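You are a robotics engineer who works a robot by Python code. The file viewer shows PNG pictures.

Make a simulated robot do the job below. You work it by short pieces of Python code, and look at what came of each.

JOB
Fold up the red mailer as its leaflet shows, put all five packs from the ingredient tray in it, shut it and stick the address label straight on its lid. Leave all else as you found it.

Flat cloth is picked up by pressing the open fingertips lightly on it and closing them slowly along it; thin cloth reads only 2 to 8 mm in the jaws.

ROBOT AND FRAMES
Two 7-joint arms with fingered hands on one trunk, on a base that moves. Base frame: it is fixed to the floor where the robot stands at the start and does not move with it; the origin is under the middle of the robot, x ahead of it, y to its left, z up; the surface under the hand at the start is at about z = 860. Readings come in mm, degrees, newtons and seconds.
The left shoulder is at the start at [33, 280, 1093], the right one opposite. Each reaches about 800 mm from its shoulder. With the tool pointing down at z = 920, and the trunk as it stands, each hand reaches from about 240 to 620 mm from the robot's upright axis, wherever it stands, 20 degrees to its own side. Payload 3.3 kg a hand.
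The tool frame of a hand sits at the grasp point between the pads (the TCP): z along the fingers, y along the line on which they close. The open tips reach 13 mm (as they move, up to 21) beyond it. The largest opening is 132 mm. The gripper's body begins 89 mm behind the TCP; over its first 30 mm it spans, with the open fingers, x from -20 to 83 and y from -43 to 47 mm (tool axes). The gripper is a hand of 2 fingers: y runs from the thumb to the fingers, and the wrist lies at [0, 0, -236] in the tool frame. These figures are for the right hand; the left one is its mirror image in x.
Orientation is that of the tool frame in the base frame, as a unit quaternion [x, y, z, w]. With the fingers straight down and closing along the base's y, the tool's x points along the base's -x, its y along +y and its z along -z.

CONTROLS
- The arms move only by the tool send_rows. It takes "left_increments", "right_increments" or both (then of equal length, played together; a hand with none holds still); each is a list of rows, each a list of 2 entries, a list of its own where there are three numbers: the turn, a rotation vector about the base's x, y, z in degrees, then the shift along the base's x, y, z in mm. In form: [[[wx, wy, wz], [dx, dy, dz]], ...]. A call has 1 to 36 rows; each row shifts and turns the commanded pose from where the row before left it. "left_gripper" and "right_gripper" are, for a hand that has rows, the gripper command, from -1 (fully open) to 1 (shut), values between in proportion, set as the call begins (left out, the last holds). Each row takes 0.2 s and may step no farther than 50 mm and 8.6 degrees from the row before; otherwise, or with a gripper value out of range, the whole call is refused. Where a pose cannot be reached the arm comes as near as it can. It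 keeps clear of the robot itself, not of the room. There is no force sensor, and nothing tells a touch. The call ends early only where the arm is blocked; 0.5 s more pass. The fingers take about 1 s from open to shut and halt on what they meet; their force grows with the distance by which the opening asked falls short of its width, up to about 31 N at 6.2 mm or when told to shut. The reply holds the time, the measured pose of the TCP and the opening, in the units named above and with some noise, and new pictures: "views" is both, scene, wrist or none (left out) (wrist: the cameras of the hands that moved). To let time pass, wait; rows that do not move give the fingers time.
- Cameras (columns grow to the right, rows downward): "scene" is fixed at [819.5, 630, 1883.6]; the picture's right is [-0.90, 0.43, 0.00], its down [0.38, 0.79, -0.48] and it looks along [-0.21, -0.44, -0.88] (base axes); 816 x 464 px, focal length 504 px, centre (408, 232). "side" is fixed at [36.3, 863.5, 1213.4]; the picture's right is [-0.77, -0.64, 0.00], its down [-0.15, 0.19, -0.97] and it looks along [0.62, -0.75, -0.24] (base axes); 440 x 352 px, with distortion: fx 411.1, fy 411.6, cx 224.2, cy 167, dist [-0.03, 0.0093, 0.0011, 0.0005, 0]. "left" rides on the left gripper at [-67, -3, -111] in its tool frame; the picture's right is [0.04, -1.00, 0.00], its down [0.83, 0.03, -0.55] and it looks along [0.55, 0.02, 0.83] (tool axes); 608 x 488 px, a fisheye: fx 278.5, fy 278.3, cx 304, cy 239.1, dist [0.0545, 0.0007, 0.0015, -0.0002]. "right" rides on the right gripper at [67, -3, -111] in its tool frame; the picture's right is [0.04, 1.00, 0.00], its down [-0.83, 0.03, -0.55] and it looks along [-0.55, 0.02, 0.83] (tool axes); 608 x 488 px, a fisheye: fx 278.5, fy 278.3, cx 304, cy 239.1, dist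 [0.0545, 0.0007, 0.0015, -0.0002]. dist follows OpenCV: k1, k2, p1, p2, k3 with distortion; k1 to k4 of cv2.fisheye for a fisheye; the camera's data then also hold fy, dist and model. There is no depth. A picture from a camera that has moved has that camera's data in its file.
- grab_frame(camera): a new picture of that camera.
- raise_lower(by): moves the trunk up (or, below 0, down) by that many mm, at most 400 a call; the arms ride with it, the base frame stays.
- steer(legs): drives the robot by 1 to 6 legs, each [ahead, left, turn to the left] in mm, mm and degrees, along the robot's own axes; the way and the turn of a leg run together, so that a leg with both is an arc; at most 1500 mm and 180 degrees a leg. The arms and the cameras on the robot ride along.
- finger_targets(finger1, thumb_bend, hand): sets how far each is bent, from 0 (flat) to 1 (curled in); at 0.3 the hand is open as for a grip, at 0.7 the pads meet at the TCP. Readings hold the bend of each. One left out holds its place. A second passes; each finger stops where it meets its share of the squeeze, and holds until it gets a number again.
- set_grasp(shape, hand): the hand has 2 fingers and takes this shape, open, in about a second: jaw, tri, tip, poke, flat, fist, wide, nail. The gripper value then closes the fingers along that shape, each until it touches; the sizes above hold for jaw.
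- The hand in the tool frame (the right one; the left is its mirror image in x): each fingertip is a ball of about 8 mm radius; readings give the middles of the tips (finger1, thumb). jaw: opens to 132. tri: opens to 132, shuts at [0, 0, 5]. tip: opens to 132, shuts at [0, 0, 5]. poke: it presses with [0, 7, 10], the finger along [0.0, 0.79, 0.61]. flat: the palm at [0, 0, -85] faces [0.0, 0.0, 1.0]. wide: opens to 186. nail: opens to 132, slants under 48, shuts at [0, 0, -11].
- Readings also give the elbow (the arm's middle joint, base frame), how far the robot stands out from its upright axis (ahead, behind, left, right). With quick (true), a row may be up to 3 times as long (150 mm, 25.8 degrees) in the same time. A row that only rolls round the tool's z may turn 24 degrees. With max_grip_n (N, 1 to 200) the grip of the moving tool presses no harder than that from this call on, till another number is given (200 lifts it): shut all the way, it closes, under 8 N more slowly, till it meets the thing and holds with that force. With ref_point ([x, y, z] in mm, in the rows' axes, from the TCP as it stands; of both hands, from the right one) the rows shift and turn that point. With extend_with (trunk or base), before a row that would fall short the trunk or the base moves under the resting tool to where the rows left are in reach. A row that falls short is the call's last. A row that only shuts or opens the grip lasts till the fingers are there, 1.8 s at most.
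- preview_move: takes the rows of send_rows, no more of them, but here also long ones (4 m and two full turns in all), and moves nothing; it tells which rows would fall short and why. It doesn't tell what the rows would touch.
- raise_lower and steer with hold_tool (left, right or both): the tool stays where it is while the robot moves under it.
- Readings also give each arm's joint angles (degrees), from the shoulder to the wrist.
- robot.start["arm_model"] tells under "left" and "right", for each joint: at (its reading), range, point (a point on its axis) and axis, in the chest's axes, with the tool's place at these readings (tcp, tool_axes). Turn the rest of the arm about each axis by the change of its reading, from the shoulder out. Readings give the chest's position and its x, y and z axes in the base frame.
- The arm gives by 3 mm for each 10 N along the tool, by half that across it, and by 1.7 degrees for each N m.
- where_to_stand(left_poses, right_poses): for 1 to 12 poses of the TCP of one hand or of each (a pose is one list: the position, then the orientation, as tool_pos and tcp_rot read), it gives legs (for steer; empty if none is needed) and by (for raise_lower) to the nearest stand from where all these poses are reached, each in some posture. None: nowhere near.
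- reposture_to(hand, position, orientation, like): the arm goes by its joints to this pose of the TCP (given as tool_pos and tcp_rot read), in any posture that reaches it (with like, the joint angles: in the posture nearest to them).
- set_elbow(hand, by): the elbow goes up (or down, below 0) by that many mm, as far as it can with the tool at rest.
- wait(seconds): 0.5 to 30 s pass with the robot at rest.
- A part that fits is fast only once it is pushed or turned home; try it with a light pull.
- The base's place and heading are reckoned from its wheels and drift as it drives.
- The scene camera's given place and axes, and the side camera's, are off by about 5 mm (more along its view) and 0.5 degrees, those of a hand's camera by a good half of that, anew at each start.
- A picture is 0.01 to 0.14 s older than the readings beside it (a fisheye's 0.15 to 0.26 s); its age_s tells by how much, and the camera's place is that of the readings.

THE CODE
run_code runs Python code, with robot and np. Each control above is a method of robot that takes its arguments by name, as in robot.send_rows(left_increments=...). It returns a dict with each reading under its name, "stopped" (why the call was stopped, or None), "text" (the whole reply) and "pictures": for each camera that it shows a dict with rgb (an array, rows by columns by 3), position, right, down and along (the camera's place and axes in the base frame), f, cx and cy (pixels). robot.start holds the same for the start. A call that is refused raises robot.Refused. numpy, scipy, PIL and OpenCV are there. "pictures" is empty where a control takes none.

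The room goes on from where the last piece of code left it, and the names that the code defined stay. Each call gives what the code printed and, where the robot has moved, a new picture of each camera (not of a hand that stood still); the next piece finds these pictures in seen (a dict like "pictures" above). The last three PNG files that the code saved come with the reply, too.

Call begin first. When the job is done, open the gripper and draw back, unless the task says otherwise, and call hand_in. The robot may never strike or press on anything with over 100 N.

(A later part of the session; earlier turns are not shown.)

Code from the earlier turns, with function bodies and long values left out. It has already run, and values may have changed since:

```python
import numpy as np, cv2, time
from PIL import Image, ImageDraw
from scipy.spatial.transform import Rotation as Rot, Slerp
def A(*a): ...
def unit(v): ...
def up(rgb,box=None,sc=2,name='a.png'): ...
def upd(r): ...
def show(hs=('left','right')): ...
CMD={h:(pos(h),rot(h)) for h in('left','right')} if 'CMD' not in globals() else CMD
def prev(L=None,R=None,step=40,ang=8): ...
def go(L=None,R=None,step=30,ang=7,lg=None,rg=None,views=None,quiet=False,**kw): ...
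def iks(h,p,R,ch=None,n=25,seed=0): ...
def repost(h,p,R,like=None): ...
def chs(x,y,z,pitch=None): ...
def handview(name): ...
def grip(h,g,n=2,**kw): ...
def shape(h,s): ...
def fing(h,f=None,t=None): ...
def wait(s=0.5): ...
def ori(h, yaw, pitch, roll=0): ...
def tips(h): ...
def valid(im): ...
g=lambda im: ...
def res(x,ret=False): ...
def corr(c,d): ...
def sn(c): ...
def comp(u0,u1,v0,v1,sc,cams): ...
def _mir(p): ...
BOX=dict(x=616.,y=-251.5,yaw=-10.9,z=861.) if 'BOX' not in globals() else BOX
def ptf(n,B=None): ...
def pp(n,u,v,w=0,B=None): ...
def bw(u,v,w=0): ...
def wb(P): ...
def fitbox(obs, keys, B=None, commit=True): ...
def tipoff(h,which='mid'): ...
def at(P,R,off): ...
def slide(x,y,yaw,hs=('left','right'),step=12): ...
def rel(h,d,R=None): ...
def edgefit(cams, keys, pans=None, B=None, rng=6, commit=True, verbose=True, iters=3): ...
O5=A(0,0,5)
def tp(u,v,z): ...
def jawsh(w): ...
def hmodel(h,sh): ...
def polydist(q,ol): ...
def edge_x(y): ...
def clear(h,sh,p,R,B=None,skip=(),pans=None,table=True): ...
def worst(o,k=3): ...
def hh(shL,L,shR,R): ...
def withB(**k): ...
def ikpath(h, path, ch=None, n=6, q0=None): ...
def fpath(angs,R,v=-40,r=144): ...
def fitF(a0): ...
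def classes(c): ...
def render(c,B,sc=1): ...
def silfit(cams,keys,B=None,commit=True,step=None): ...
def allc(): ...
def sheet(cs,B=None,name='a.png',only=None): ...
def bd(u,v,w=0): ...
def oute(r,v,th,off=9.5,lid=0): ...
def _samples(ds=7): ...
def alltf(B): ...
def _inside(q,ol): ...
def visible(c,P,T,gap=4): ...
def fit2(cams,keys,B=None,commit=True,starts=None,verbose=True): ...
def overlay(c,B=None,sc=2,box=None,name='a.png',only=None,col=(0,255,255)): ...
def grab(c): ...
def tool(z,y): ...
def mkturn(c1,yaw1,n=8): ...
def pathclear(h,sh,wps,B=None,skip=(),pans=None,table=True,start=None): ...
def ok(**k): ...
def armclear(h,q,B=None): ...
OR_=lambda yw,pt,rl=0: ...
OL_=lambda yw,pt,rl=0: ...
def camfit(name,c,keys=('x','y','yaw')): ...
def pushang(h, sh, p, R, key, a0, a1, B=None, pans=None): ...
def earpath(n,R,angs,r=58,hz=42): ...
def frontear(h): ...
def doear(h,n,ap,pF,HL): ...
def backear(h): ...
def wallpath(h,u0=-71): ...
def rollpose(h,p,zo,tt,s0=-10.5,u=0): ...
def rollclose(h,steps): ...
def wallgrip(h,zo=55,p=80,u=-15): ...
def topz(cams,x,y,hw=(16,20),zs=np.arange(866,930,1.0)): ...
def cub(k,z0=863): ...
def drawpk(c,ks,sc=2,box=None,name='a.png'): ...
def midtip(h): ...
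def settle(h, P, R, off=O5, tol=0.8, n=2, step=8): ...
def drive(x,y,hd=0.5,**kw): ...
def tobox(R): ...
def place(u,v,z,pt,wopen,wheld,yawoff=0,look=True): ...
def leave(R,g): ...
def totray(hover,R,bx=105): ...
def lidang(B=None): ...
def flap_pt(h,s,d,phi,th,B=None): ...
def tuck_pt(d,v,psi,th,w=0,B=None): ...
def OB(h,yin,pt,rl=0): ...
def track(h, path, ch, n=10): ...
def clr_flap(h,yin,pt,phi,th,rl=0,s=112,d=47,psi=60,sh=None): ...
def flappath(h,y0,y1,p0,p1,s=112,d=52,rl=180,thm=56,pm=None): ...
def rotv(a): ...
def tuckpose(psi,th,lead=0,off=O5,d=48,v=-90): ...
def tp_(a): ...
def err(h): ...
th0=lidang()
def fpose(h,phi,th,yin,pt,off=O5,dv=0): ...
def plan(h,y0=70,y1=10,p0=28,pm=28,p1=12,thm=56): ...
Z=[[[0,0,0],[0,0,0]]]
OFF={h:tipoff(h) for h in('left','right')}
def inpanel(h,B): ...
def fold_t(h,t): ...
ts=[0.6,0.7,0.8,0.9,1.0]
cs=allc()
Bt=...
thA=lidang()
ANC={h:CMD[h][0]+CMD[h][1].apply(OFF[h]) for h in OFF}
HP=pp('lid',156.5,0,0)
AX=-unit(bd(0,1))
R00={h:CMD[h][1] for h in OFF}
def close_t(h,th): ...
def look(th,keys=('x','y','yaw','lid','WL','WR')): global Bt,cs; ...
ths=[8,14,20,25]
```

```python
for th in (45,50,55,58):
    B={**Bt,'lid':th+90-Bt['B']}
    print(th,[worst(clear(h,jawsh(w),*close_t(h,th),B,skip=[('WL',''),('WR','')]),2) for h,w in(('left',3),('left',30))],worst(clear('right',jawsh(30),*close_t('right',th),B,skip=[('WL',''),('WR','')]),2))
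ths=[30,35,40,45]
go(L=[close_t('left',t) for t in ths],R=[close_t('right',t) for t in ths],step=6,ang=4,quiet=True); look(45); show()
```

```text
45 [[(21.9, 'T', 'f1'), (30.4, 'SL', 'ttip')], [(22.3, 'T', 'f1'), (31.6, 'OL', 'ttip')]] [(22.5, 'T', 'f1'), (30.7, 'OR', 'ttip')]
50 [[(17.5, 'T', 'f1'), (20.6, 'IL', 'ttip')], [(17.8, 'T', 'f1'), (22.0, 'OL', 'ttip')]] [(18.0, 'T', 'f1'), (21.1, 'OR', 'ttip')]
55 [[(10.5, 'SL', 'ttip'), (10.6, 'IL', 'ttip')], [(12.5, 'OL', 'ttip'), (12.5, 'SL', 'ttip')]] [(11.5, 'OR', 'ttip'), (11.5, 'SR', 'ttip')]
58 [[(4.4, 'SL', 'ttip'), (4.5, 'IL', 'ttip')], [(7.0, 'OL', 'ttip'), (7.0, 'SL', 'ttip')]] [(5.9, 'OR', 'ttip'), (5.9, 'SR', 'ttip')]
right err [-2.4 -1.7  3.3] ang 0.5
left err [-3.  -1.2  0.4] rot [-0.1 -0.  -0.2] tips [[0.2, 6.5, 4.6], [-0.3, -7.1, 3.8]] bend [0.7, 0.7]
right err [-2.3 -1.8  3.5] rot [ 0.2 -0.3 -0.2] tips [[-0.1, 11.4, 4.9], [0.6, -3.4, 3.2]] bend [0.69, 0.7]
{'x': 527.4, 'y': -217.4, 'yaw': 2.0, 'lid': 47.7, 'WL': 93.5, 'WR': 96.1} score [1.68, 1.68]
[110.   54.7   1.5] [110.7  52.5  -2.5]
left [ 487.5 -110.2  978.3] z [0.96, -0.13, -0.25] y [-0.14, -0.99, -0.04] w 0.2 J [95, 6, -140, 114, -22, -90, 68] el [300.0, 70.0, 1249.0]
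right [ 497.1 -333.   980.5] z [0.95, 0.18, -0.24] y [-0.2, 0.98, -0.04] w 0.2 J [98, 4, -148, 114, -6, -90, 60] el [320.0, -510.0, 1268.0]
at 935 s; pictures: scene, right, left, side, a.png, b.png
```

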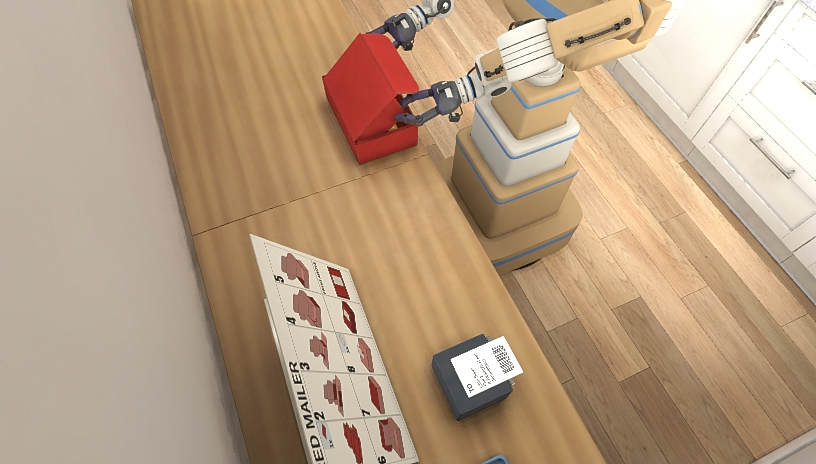

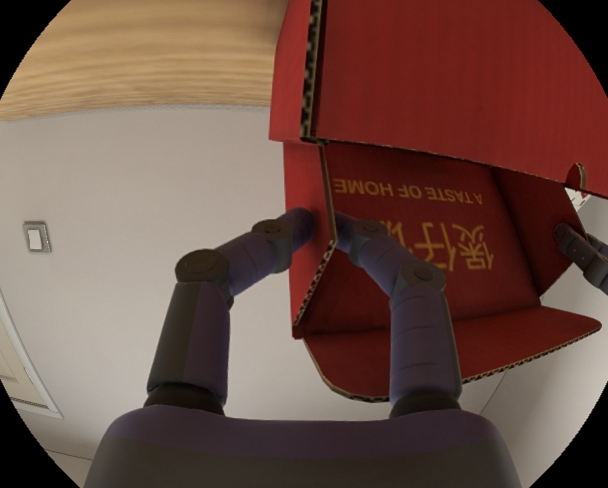

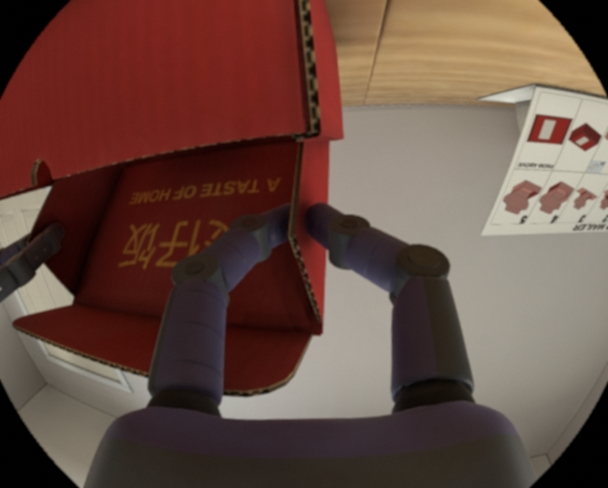

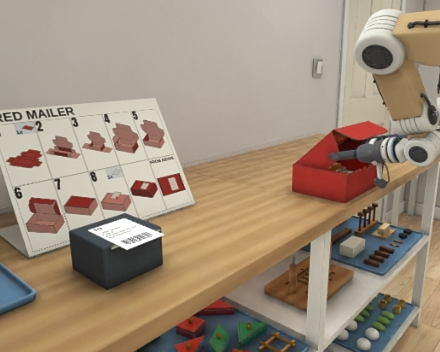

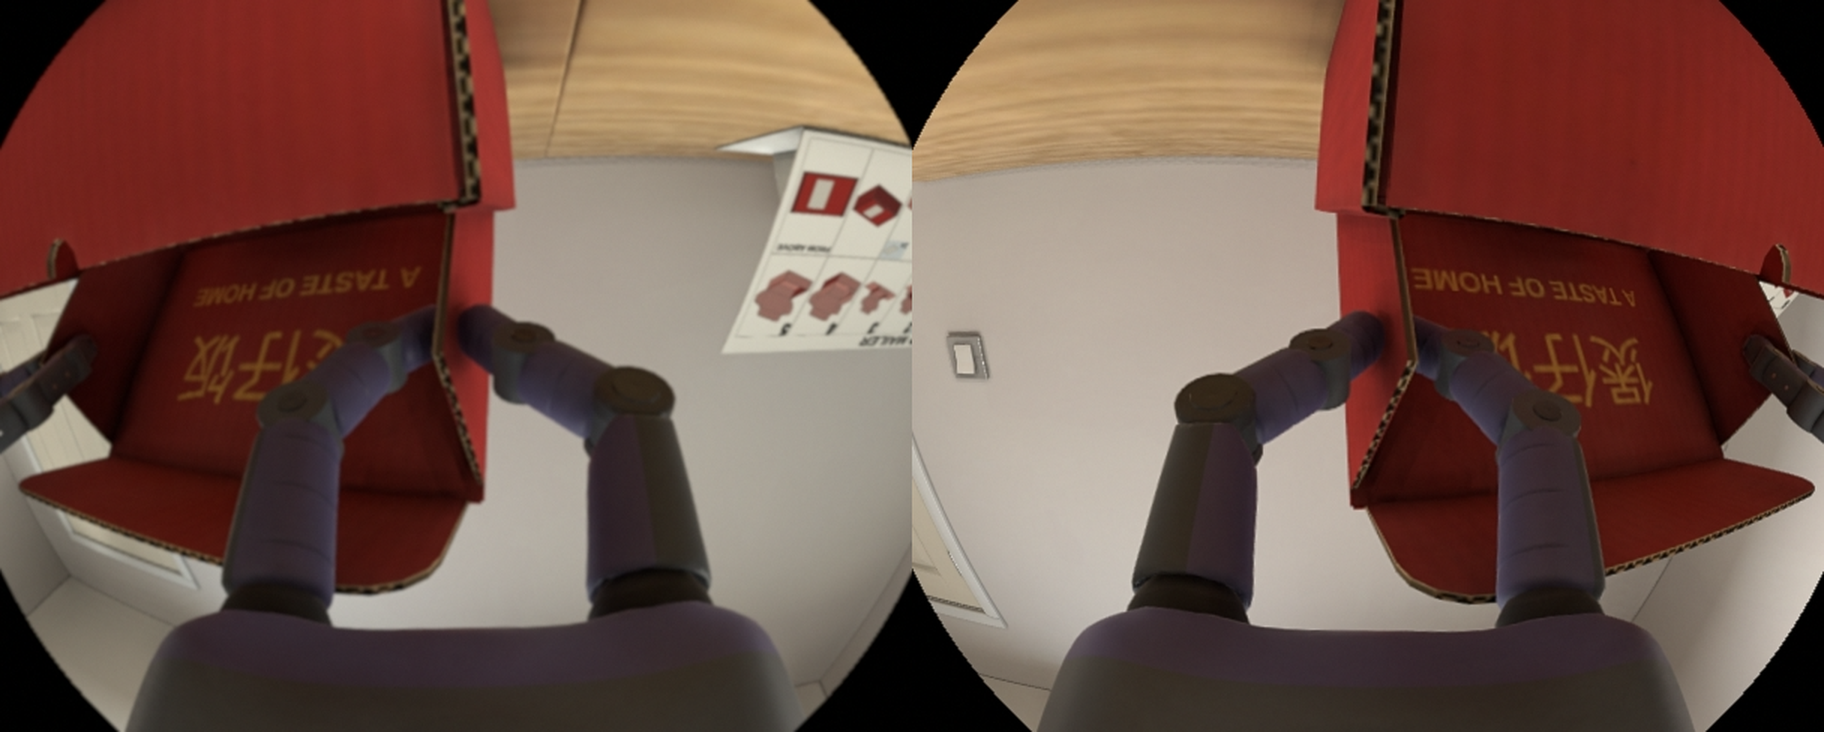

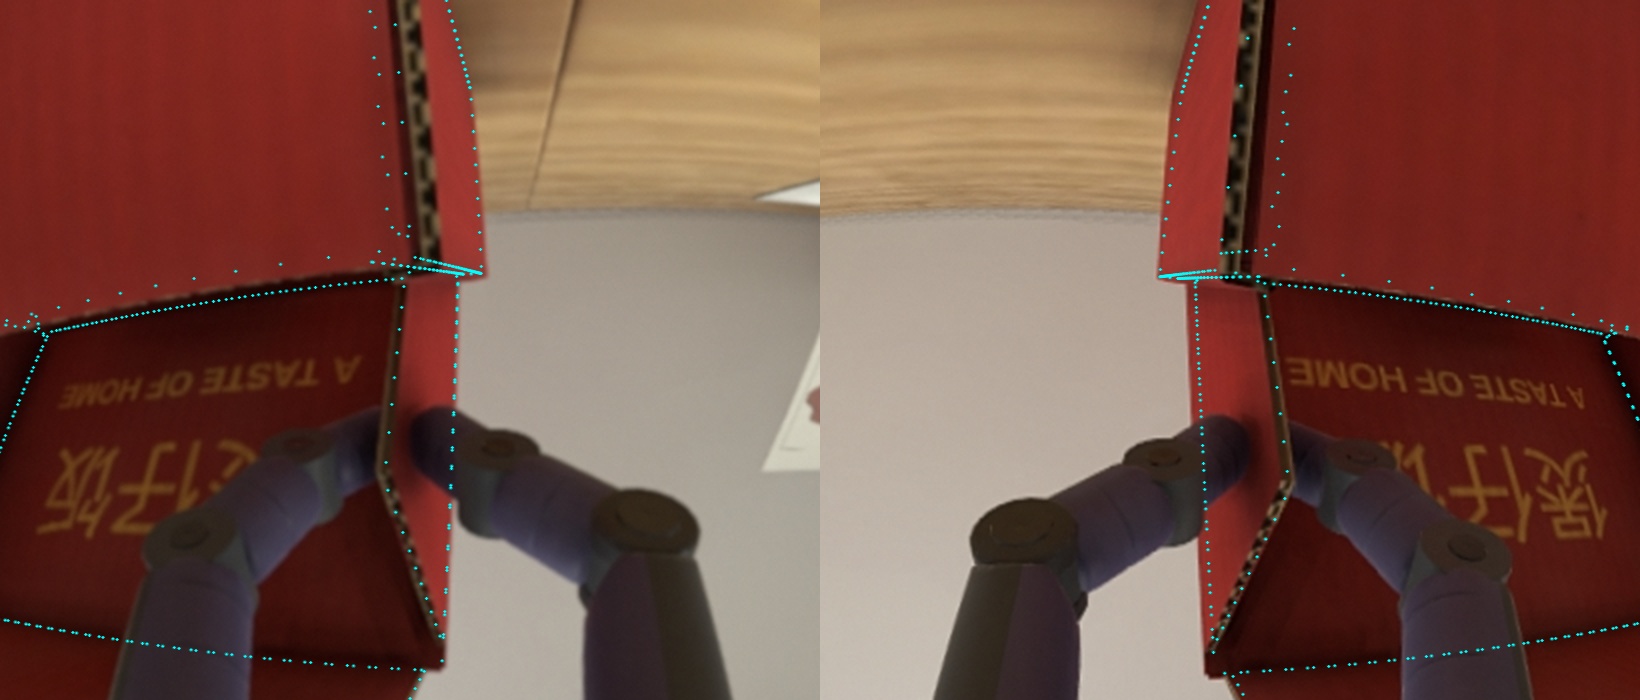

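```python
ths=[49,53,56]
assert ok(L=[close_t('left',t) for t in ths],R=[close_t('right',t) for t in ths])
go(L=[close_t('left',t) for t in ths],R=[close_t('right',t) for t in ths],step=5,ang=4,quiet=True)
grip('right',0.55,n=3); look(56); show()
```

```text
left err [-3.3 -0.6  0.3] rot [-0. -0.  0.] tips [[0.2, 6.5, 4.6], [-0.3, -7.1, 3.8]] bend [0.71, 0.7]
right err [ 0.7 -0.9  0.2] rot [-0.1 -0.   0.2] tips [[0.4, 23.0, 5.2], [-0.3, -24.6, 5.6]] bend [0.61, 0.61]
{'x': 527.1, 'y': -216.2, 'yaw': 2.1, 'lid': 58.5, 'WL': 93.8, 'WR': 87.3} score [1.5, 1.5]
[110.1  54.5   1.8] [104.2  51.8   0.6]
left [ 481.6 -109.8  955.9] z [0.97, -0.12, -0.19] y [-0.13, -0.99, -0.05] w 0.2 J [89, 2, -142, 109, -32, -96, 79] el [303.0, 51.0, 1223.0]
right [ 494.8 -332.3  954.8] z [0.96, 0.19, -0.19] y [-0.2, 0.98, -0.05] w 30.1 J [92, 0, -148, 109, -24, -94, 77] el [318.0, -491.0, 1236.0]
at 940 s; pictures: scene, right, left, side, a.png, b.png
```

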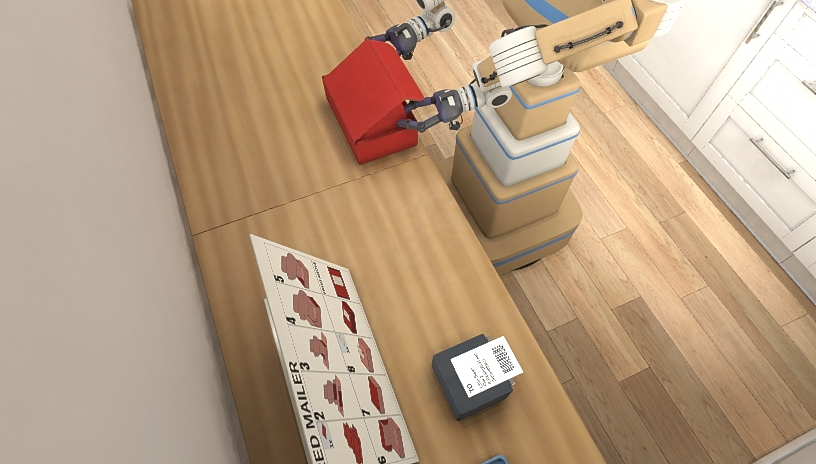

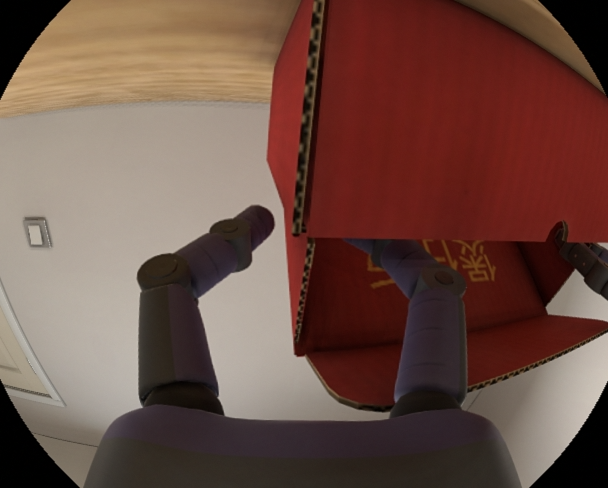

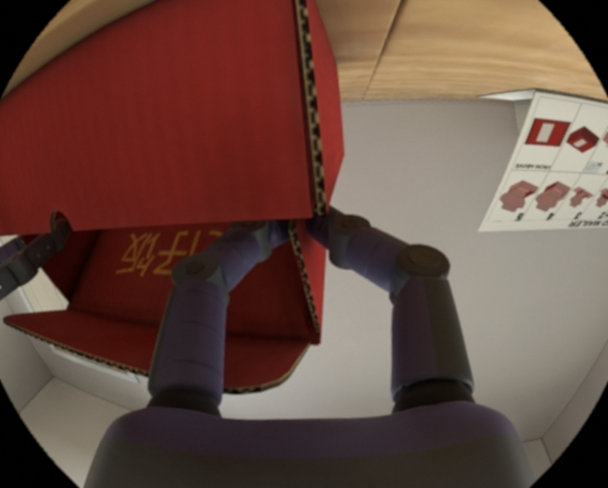

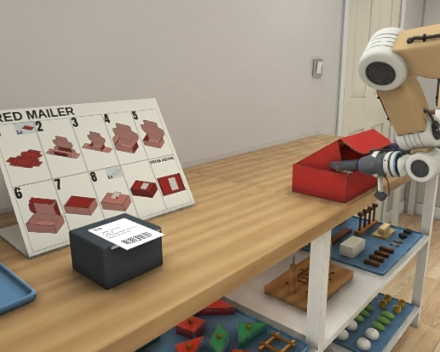

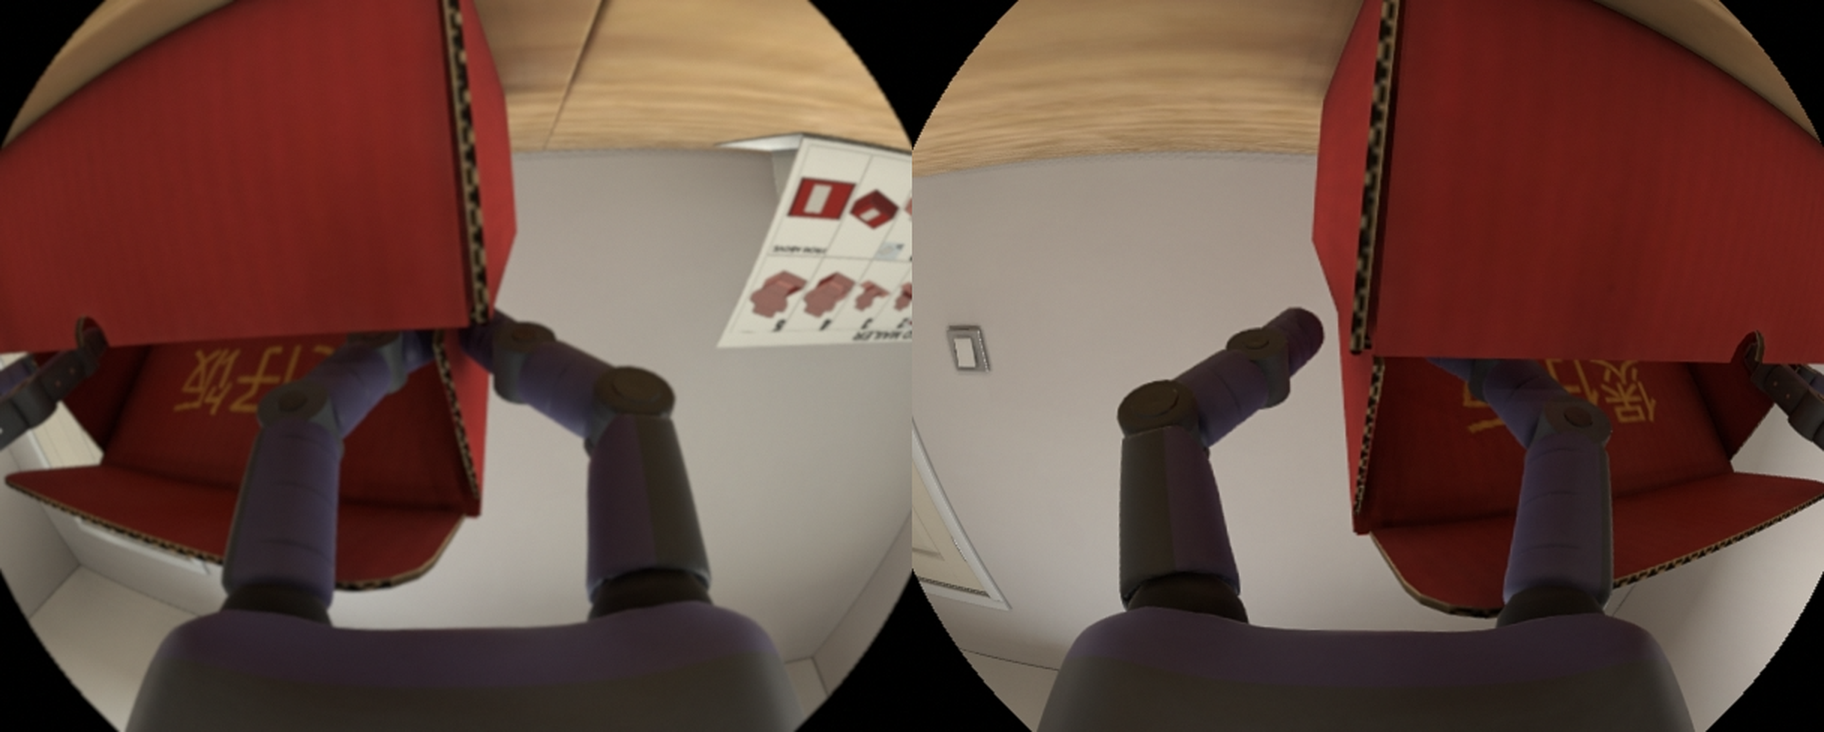

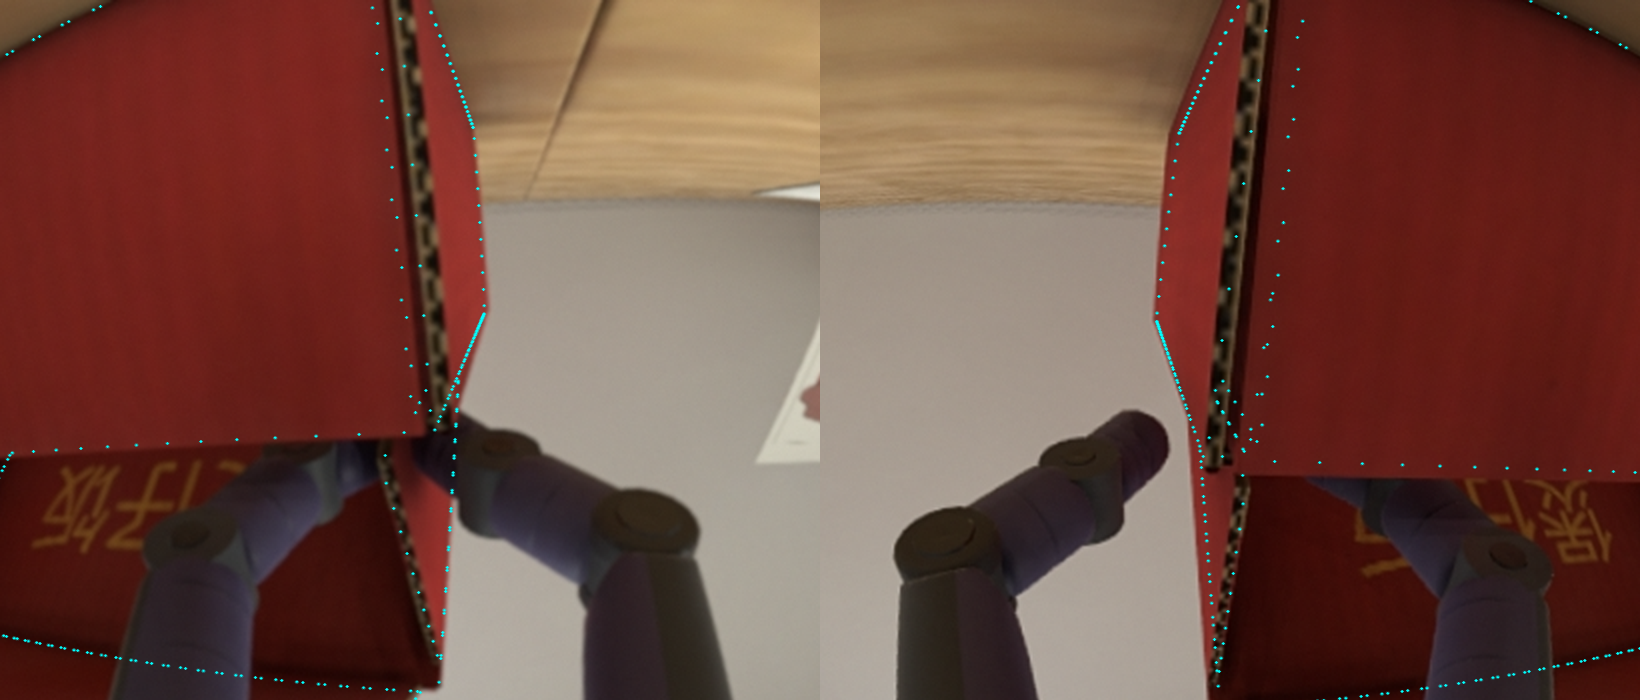

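```python
BOX.update(Bt); BOX['WR']=87
R0=CMD['right'][1]; p0=CMD['right'][0]; z0=R0.as_matrix()[:,2]
def lidpt(s,v,n,B=None): return pp('lid',156.5+s,v,n,B)
Rk=OB('right',70,32,180)
w=[(p0-50*z0,R0),(p0-50*z0+bd(0,-85),OB('right',25,15,180)),(tp(-50,-215,1030),OB('right',60,28,180)),at(lidpt(118,-150,-35),Rk,O5),at(lidpt(118,-85,-24),Rk,O5)]
print(pathclear('right',jawsh(30),w[:2]),pathclear('right',jawsh(3),w[2:],start=w[1]))
print(prev(R=w).split('\n')[0])
```

```text
[(11.4, 'F', 'f2'), (15.8, 'T', 'f2')] [(62.0, 'OR', 'f2'), (33.4, 'WR', 'f2'), (1.9, 'lid', 'f2')]
right hand would fall short: row 5, 6, 7, 8, 9, 10, 11, 12, 13 (row 5: joint 3, 5 at its end (1 is at the shoulder); short by 25.0 mm and 5.0 degrees; another posture of the arm reaches the last pose; with extend_with the robot looks for a place from which the rows are in reach)
at 940 s; pictures: scene, side
```

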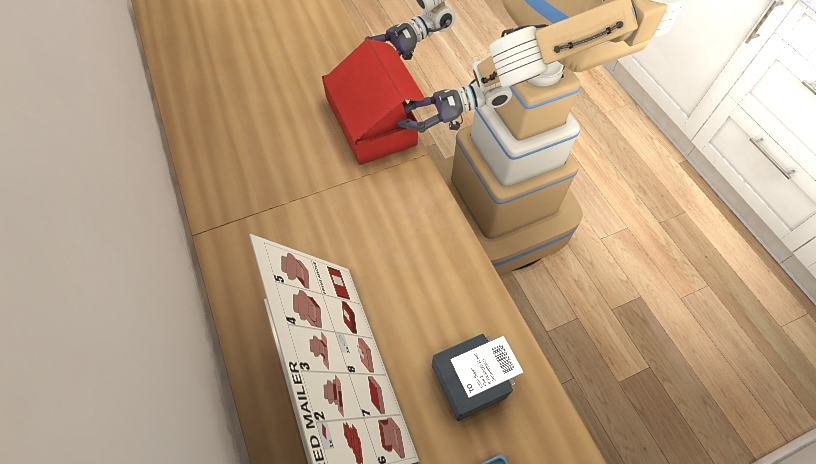

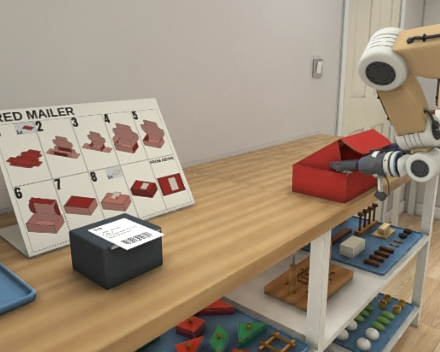

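```python
for dv,y,p_,dz in ((60,14,18,3),(65,20,22,5),(70,12,25,8),(62,25,15,0)):
    w=[(p0-48*z0,R0),(p0-48*z0+bd(0,-dv,dz),OB('right',y,p_,180)),(tp(-70,-200,1020),OB('right',35,40,180)),(tp(-40,-205,1050),OB('right',60,40,180))]
    print(dv,pathclear('right',jawsh(30),w),prev(R=w).split('\n')[0][:170])
```

```text
60 [(11.2, 'F', 'f2'), (14.6, 'T', 'f2'), (35.4, 'T', 'f2'), (61.5, 'T', 'f2')] right hand would fall short: row 5, 6, 7, 8, 9, 10, 11, 12 (row 5: joint 3, 5 at its end (1 is at the shoulder); short by 5.0 mm and 3.0 degrees; another posture of the a
65 [(11.2, 'F', 'f2'), (14.4, 'T', 'f2'), (40.4, 'T', 'f2'), (61.5, 'T', 'f2')] right hand would fall short: row 4, 5, 6, 7, 8, 9, 10, 11 (row 4: joint 3, 5 at its end (1 is at the shoulder); short by 9.0 mm and 2.0 degrees; another posture of the ar
70 [(11.2, 'F', 'f2'), (13.4, 'T', 'f2'), (40.3, 'T', 'f2'), (61.5, 'T', 'f2')] right hand would fall short: row 5, 6, 7, 8, 9, 10, 11, 12 (row 5: joint 3 at its end (1 is at the shoulder); short by 10.0 mm and 6.0 degrees; another posture of the arm
62 [(11.2, 'F', 'f2'), (15.7, 'T', 'f2'), (40.6, 'OR', 'f3'), (61.5, 'T', 'f2')] right hand would fall short: row 5, 6, 7, 8, 9, 10, 11, 12, 13 (row 5: joint 3, 5 at its end (1 is at the shoulder); short by 14.0 mm and 4.0 degrees; another posture of
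at 940 s; pictures: scene, side
```

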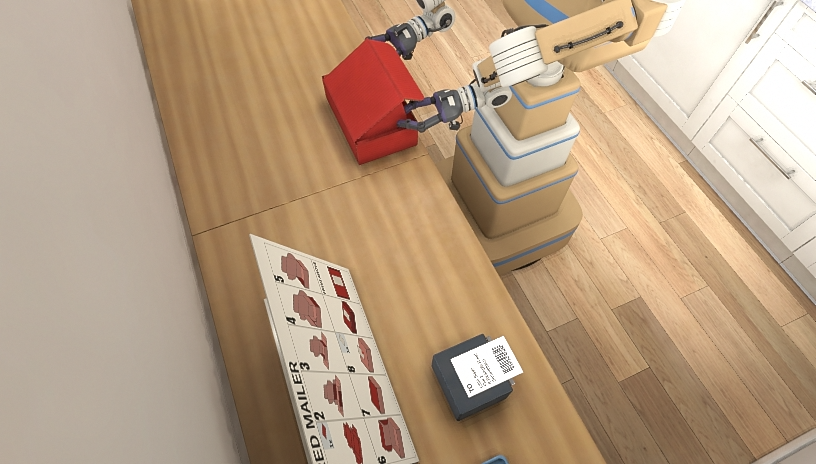

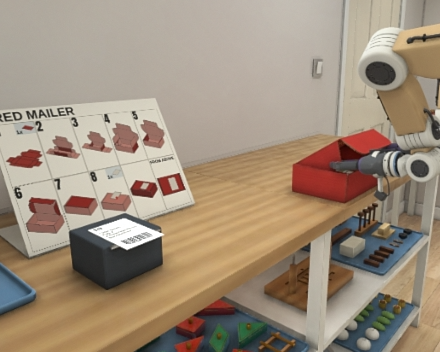

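```python
res=[]
for back in (48,100):
  for dv in (0,30,62):
    for dz,y,p_ in ((60,12,25),(60,30,15),(110,12,30),(110,40,30),(10,45,12)):
        w=[(p0-back*z0,R0),(p0-back*z0+bd(0,-dv,0),R0),(p0-back*z0+bd(0,-dv-20,dz),OB('right',y,p_,180))]
        cl=min(pathclear('right',jawsh(30),w))
        if cl[0]<5: continue
        t=prev(R=w).split('\n')[0]
        print(back,dv,dz,y,p_,cl,t[:110])
```

```text
48 0 10 45 12 (11.2, 'F', 'f2') right hand would fall short: row 6, 7, 8 (row 6: joint 3, 5 at its end (1 is at the shoulder); short by 3.0 mm
48 30 60 12 25 (6.4, 'T', 'f2') every row is in reach
48 30 60 30 15 (9.4, 'T', 'f2') right hand would fall short: row 6 (row 6: joint 3, 5 at its end (1 is at the shoulder); short by 18.0 mm and 
48 30 110 40 30 (6.0, 'T', 'f2') right hand would fall short: row 6, 7, 8 (row 6: joint 3, 5 at its end (1 is at the shoulder); short by 17.0 m
48 30 10 45 12 (11.2, 'F', 'f2') right hand would fall short: row 6, 7, 8 (row 6: joint 3, 5 at its end (1 is at the shoulder); short by 5.0 mm
48 62 60 12 25 (11.2, 'F', 'f2') every row is in reach
48 62 60 30 15 (11.2, 'F', 'f2') right hand would fall short: row 6, 7 (row 6: joint 3, 5 at its end (1 is at the shoulder); short by 7.0 mm an
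48 62 110 12 30 (11.2, 'F', 'f2') every row is in reach
48 62 110 40 30 (11.2, 'F', 'f2') right hand would fall short: row 6, 7, 8, 9 (row 6: joint 3, 5 at its end (1 is at the shoulder); short by 4.0
48 62 10 45 12 (11.2, 'F', 'f2') right hand would fall short: row 6, 7, 8, 9 (row 6: joint 3, 5, 6 at its end (1 is at the shoulder); short by 
100 0 60 12 25 (11.5, 'F', 'f2') right hand would fall short: row 6 (row 6: joint 4 at its end (1 is at the shoulder); short by 8.0 mm and 2.0 
100 0 60 30 15 (11.5, 'F', 'f2') every row is in reach
100 0 110 12 30 (11.5, 'F', 'f2') right hand would fall short: row 6, 7 (row 6: joint 4 at its end (1 is at the shoulder); short by 13.0 mm and 
100 0 110 40 30 (11.5, 'F', 'f2') right hand would fall short: row 7, 8, 9 (row 7: joint 3, 4 at its end (1 is at the shoulder); short by 14.0 m
100 0 10 45 12 (11.5, 'F', 'f2') right hand would fall short: row 7, 8, 9 (row 7: joint 3, 6 at its end (1 is at the shoulder); short by 3.0 mm
100 30 60 12 25 (11.5, 'F', 'f2') right hand would fall short: row 4, 6 (row 4: joint 3, 6 at its end (1 is at the shoulder); short by 11.0 mm a
100 30 60 30 15 (11.5, 'F', 'f2') right hand would fall short: row 4 (row 4: joint 3, 6 at its end (1 is at the shoulder); short by 11.0 mm and 
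100 30 110 12 30 (11.5, 'F', 'f2') right hand would fall short: row 4, 6, 7 (row 4: joint 3, 6 at its end (1 is at the shoulder); short by 11.0 m
100 30 110 40 30 (11.5, 'F', 'f2') right hand would fall short: row 4, 7, 8, 9 (row 4: joint 3, 6 at its end (1 is at the shoulder); short by 11.
100 30 10 45 12 (11.5, 'F', 'f2') right hand would fall short: row 4, 7, 8, 9 (row 4: joint 3, 6 at its end (1 is at the shoulder); short by 11.
100 62 60 12 25 (11.5, 'F', 'f2') right hand would fall short: row 4, 7 (row 4: joint 3, 6 at its end (1 is at the shoulder); short by 11.0 mm a
100 62 60 30 15 (11.5, 'F', 'f2') right hand would fall short: row 4, 8 (row 4: joint 3, 6 at its end (1 is at the shoulder); short by 11.0 mm a
100 62 110 12 30 (11.5, 'F', 'f2') right hand would fall short: row 4, 7, 8 (row 4: joint 3, 6 at its end (1 is at the shoulder); short by 11.0 m
100 62 110 40 30 (11.5, 'F', 'f2') right hand would fall short: row 4, 8, 9, 10 (row 4: joint 3, 6 at its end (1 is at the shoulder); short by 11
100 62 10 45 12 (11.5, 'F', 'f2') right hand would fall short: row 4, 7, 8, 9, 10 (row 4: joint 3, 6 at its end (1 is at the shoulder); short by
at 940 s; pictures: scene, side
```

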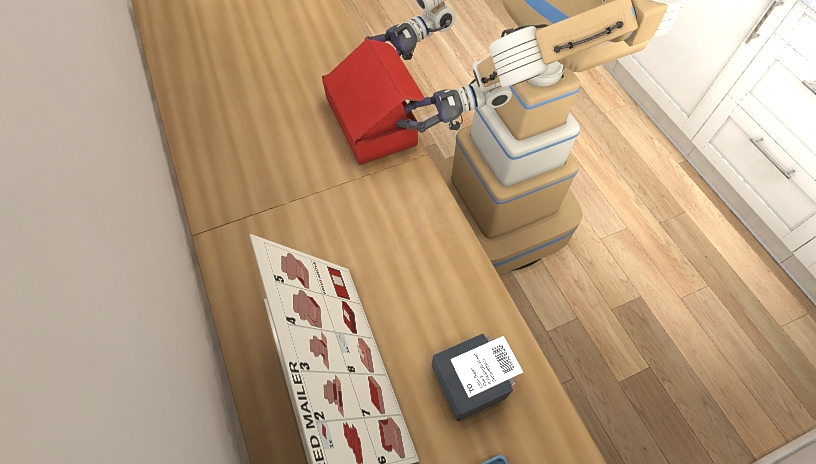

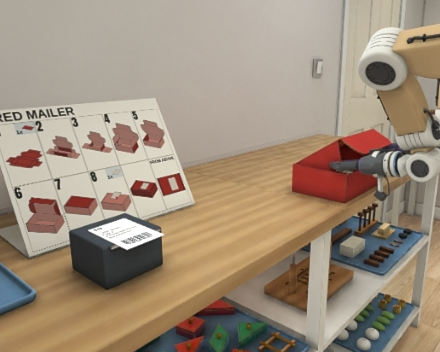

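```python
w=[(p0-48*z0,R0),(p0-48*z0+bd(0,-62,0),R0),(p0-48*z0+bd(0,-82,110),OB('right',12,30,180))]
go(R=w,step=12,ang=5); err('left')
Rk=OB('right',60,40,180)
for mid in ((tp(-30,-215,1080),OB('right',20,40,180)),(tp(10,-215,1070),OB('right',15,35,180))):
    w=[mid,at(lidpt(125,-160,-45),Rk,O5),at(lidpt(125,-80,-24),Rk,O5)]
    print(pathclear('right',jawsh(3),w),prev(R=w).split('\n')[0][:200])
```

```text
STOPPED: None ["right hand out of reach, approached as far as the arm can: row 18 (row 18: the arm can't take that pose from this posture; short by 7.0 mm and 1.0 degrees)"]
right [ 452.9 -418.  1044.9] z [0.88, 0.21, -0.42] y [-0.23, 0.97, -0.01] w 29.9 J [103, 42, -123, 141, -36, -76, 56] el [263.0, -682.0, 1286.0]
Traceback (most recent call last):
  File "code164", line 2, in <module>
    go(R=w,step=12,ang=5); err('left')
    ~~^^^^^^^^^^^^^^^^^^^
RuntimeError: fell short
at 944 s; pictures: scene, right, side
```

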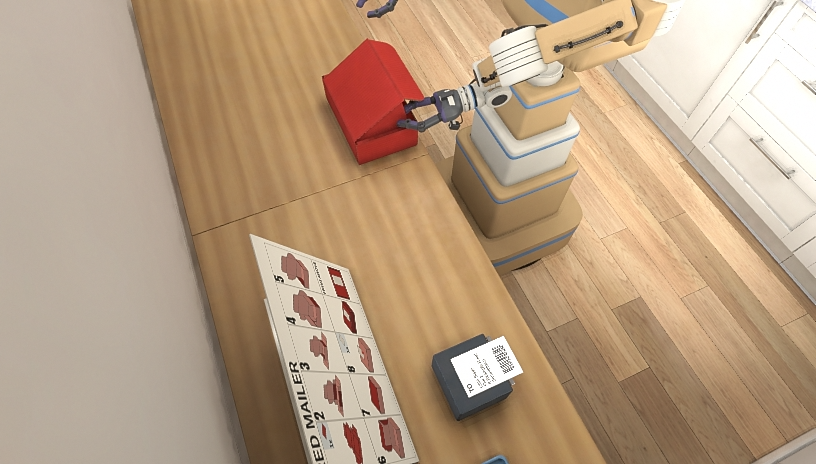

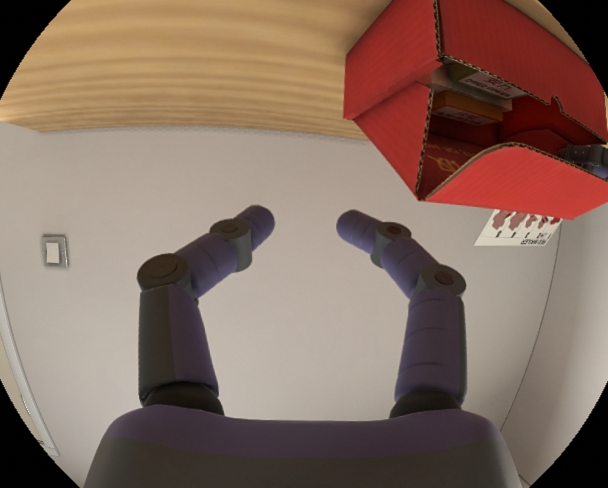

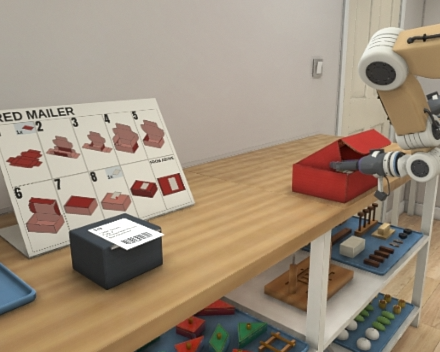

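```python
Rk=OB('right',62,42,180)
w=[(tp(-10,-215,1070),OB('right',25,35,180)),at(lidpt(125,-165,-50),Rk,O5),at(lidpt(125,-80,-25),Rk,O5)]
print(pathclear('right',jawsh(3),w))
if ok(R=w):
    go(R=w,step=15,rg=1); err('left')
    c=grab('right'); overlay(c,None,2,None,'a.png')
```

```text
[(67.0, 'lid', 'f2'), (51.5, 'lid', 'f2'), (4.7, 'lid', 'f2')]
right err [-2.5  0.8 -0.1] ang 0.2
right [ 521.1 -298.9 1032. ] z [0.32, 0.67, -0.67] y [-0.9, 0.44, 0.0] w 0.0 J [94, 36, -99, 93, -35, 6, -2] el [285.0, -652.0, 1262.0]
left err [-2.4 -0.7  0.2] rot [0.1 0.1 0. ] tips [[0.2, 6.5, 4.6], [-0.3, -7.1, 3.8]] bend [0.71, 0.7]
at 948 s; pictures: scene, right, side, a.png
```

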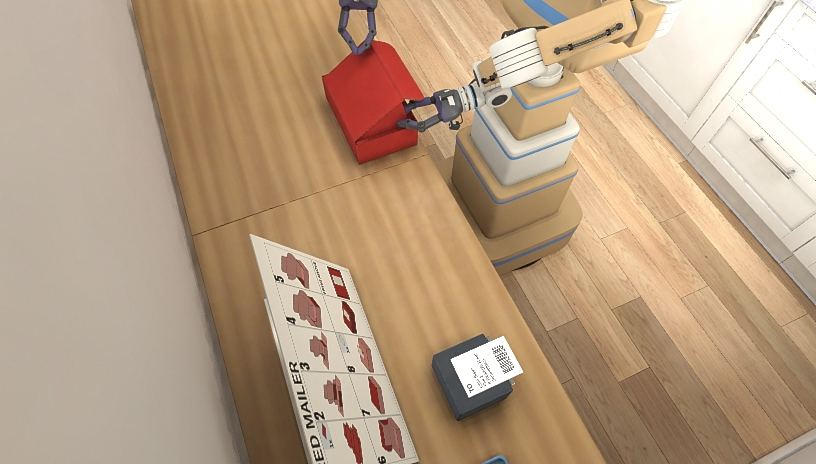

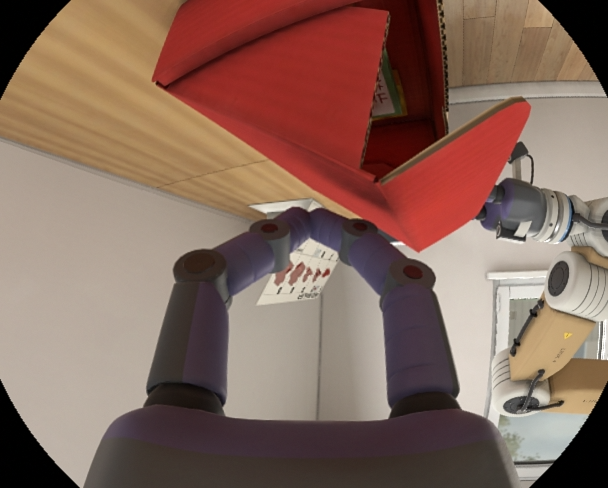

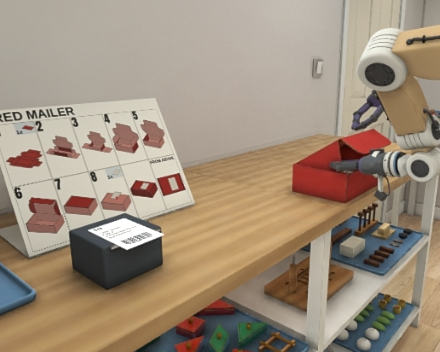

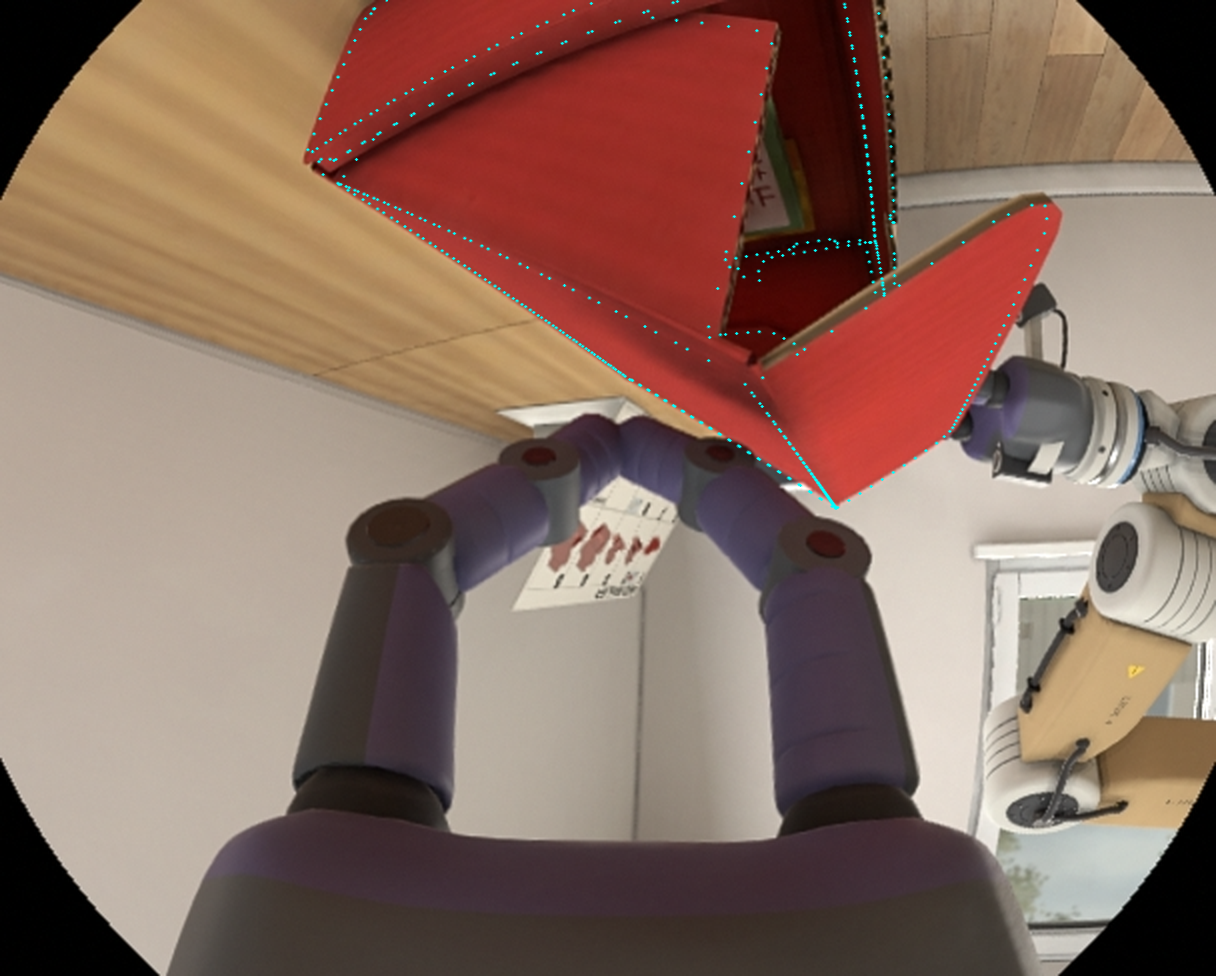

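```python
c0=grab('right')
grip('left',0.55,n=3); wait(1.5); c1=grab('right')
for c in (c0,c1): fit2([c],['x','y','lid','T'],commit=False)
Image.fromarray(np.hstack([np.array(up(c,(140,0,608,300),2,None)) for c in (c0,c1)])).save('a.png'); err('right')
```

```text
{'x': 528.3, 'y': -217.7, 'lid': 59.2, 'T': 61.1} score [1.09]
{'x': 528.5, 'y': -219.7, 'lid': 54.8, 'T': 61.6} score [1.12]
right err [-2.3  0.4 -0. ] rot [ 0.1  0.2 -0. ] tips [[0.3, 6.1, 5.3], [-0.3, -4.5, 3.7]] bend [0.71, 0.7]
at 952 s; pictures: scene, left, side, a.png
```

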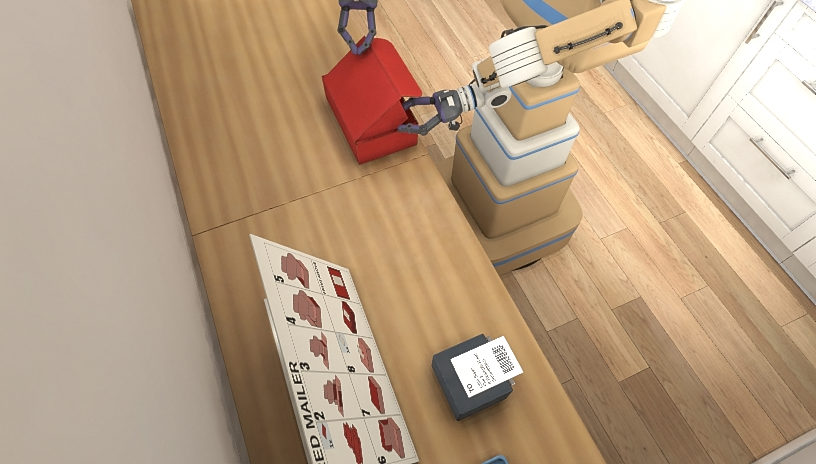

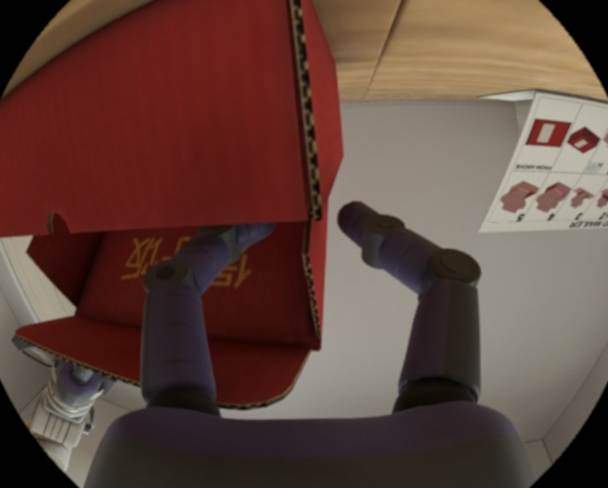

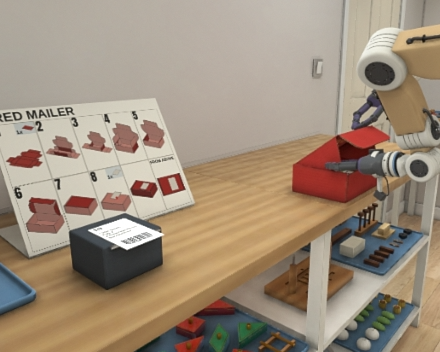

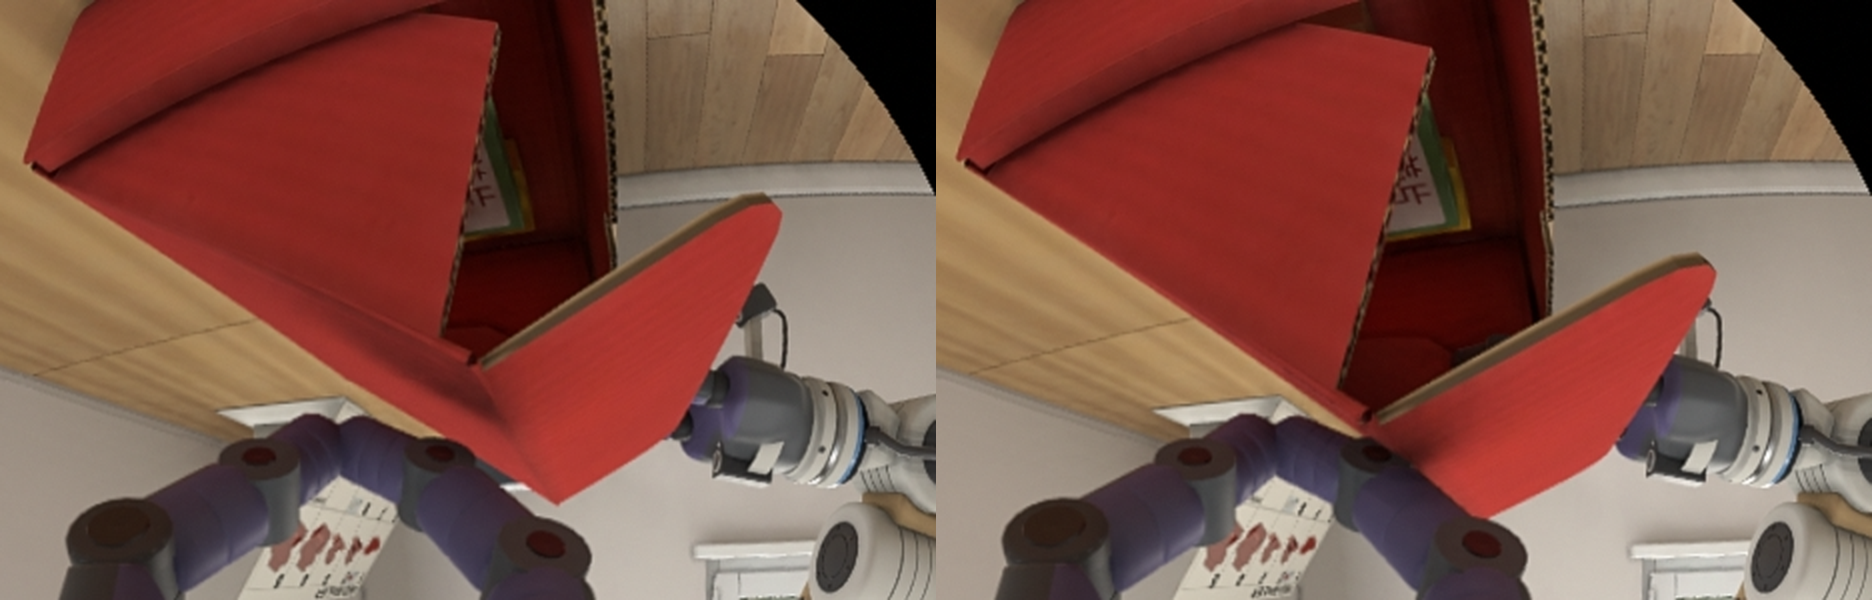

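```python
cs=allc(); fit2([cs[2],cs[3]],['x','y','yaw','lid','T'],B=withB(lid=54.8,T=61.5,WL=87),commit=True)
R0=CMD['left'][1]; p0=CMD['left'][0]; z0=R0.as_matrix()[:,2]
w=[(p0-46*z0,R0),(p0-46*z0+bd(0,62,0),R0),(p0-40*z0+bd(0,80,70),OB('left',12,24,180))]
print(pathclear('left',jawsh(30),w))
for y,pt,v in ((25,38,35),(35,42,35),(45,45,40)):
    Rl=OB('left',y,pt,180); th=lidang()
    w2=[(tp(-70,205,1065),OB('left',22,35,180)),at(tuck_pt(45,130,62,th,-45),Rl,O5),at(tuck_pt(45,v,62,th,-30),Rl,O5)]+[at(tuck_pt(45,v,ps,t,-11),Rl,O5) for ps,t in((62,55),(80,55),(104,55),(104,68))]
    print(y,pt,pathclear('left',jawsh(3),w2[:3],start=w[-1]),prev(L=w+w2).split('\n')[0][:200])
    for ps,t in((62,55),(104,55),(104,68)):
        print('   ',ps,t,worst(clear('left',jawsh(3),*at(tuck_pt(45,v,ps,t,-11),Rl,O5),withB(T=ps,lid=t+90-BOX['B']),skip=[('T','ftip'),('T','ttip')]),2))
```

```text
{'x': 529.1, 'y': -218.0, 'yaw': 1.8, 'lid': 54.9, 'T': 61.4} score [1.31]
[(8.5, 'WL', 'ttip'), (15.8, 'OL', 'ftip'), (33.8, 'T', 'f2')]
25 38 [(63.1, 'T', 'f2'), (39.9, 'T', 'ftip'), (19.7, 'T', 'ttip')] left hand would fall short: row 7, 8 (row 7: the arm can't take that pose from this posture; short by 16.0 mm and 7.0 degrees; another posture of the arm reaches the last pose; with extend_with the ro
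    62 55 [(4.1, 'T', 't3'), (34.3, 'lid', 'ttip')]
    104 55 [(2.0, 'T', 't3'), (30.1, 'lid', 't2')]
    104 68 [(1.3, 'T', 't3'), (7.5, 'F', 'ftip')]
35 42 [(63.1, 'T', 'f2'), (40.5, 'T', 'ftip'), (19.2, 'T', 'ttip')] left hand would fall short: row 7, 8, 9, 10 (row 7: the arm can't take that pose from this posture; short by 16.0 mm and 7.0 degrees; another posture of the arm reaches the last pose; with extend_with
    62 55 [(3.4, 'T', 't3'), (32.9, 'lid', 'ttip')]
    104 55 [(0.0, 'T', 't3'), (20.3, 'lid', 't1')]
    104 68 [(-0.8, 'T', 't3'), (7.6, 'F', 'ftip')]
45 45 [(63.1, 'T', 'f2'), (41.2, 'T', 'ftip'), (18.7, 'T', 'ttip')] left hand would fall short: row 7, 8, 9, 10, 11, 12, 14, 19 (row 7: the arm can't take that pose from this posture; short by 16.0 mm and 7.0 degrees; another posture of the arm reaches the last pose; 
    62 55 [(2.6, 'T', 't3'), (29.4, 'lid', 't2')]
    104 55 [(-1.7, 'T', 't3'), (10.1, 'lid', 't1')]
    104 68 [(-3.0, 'T', 't2'), (4.8, 'lid', 't1')]
at 952 s; pictures: scene, side
```

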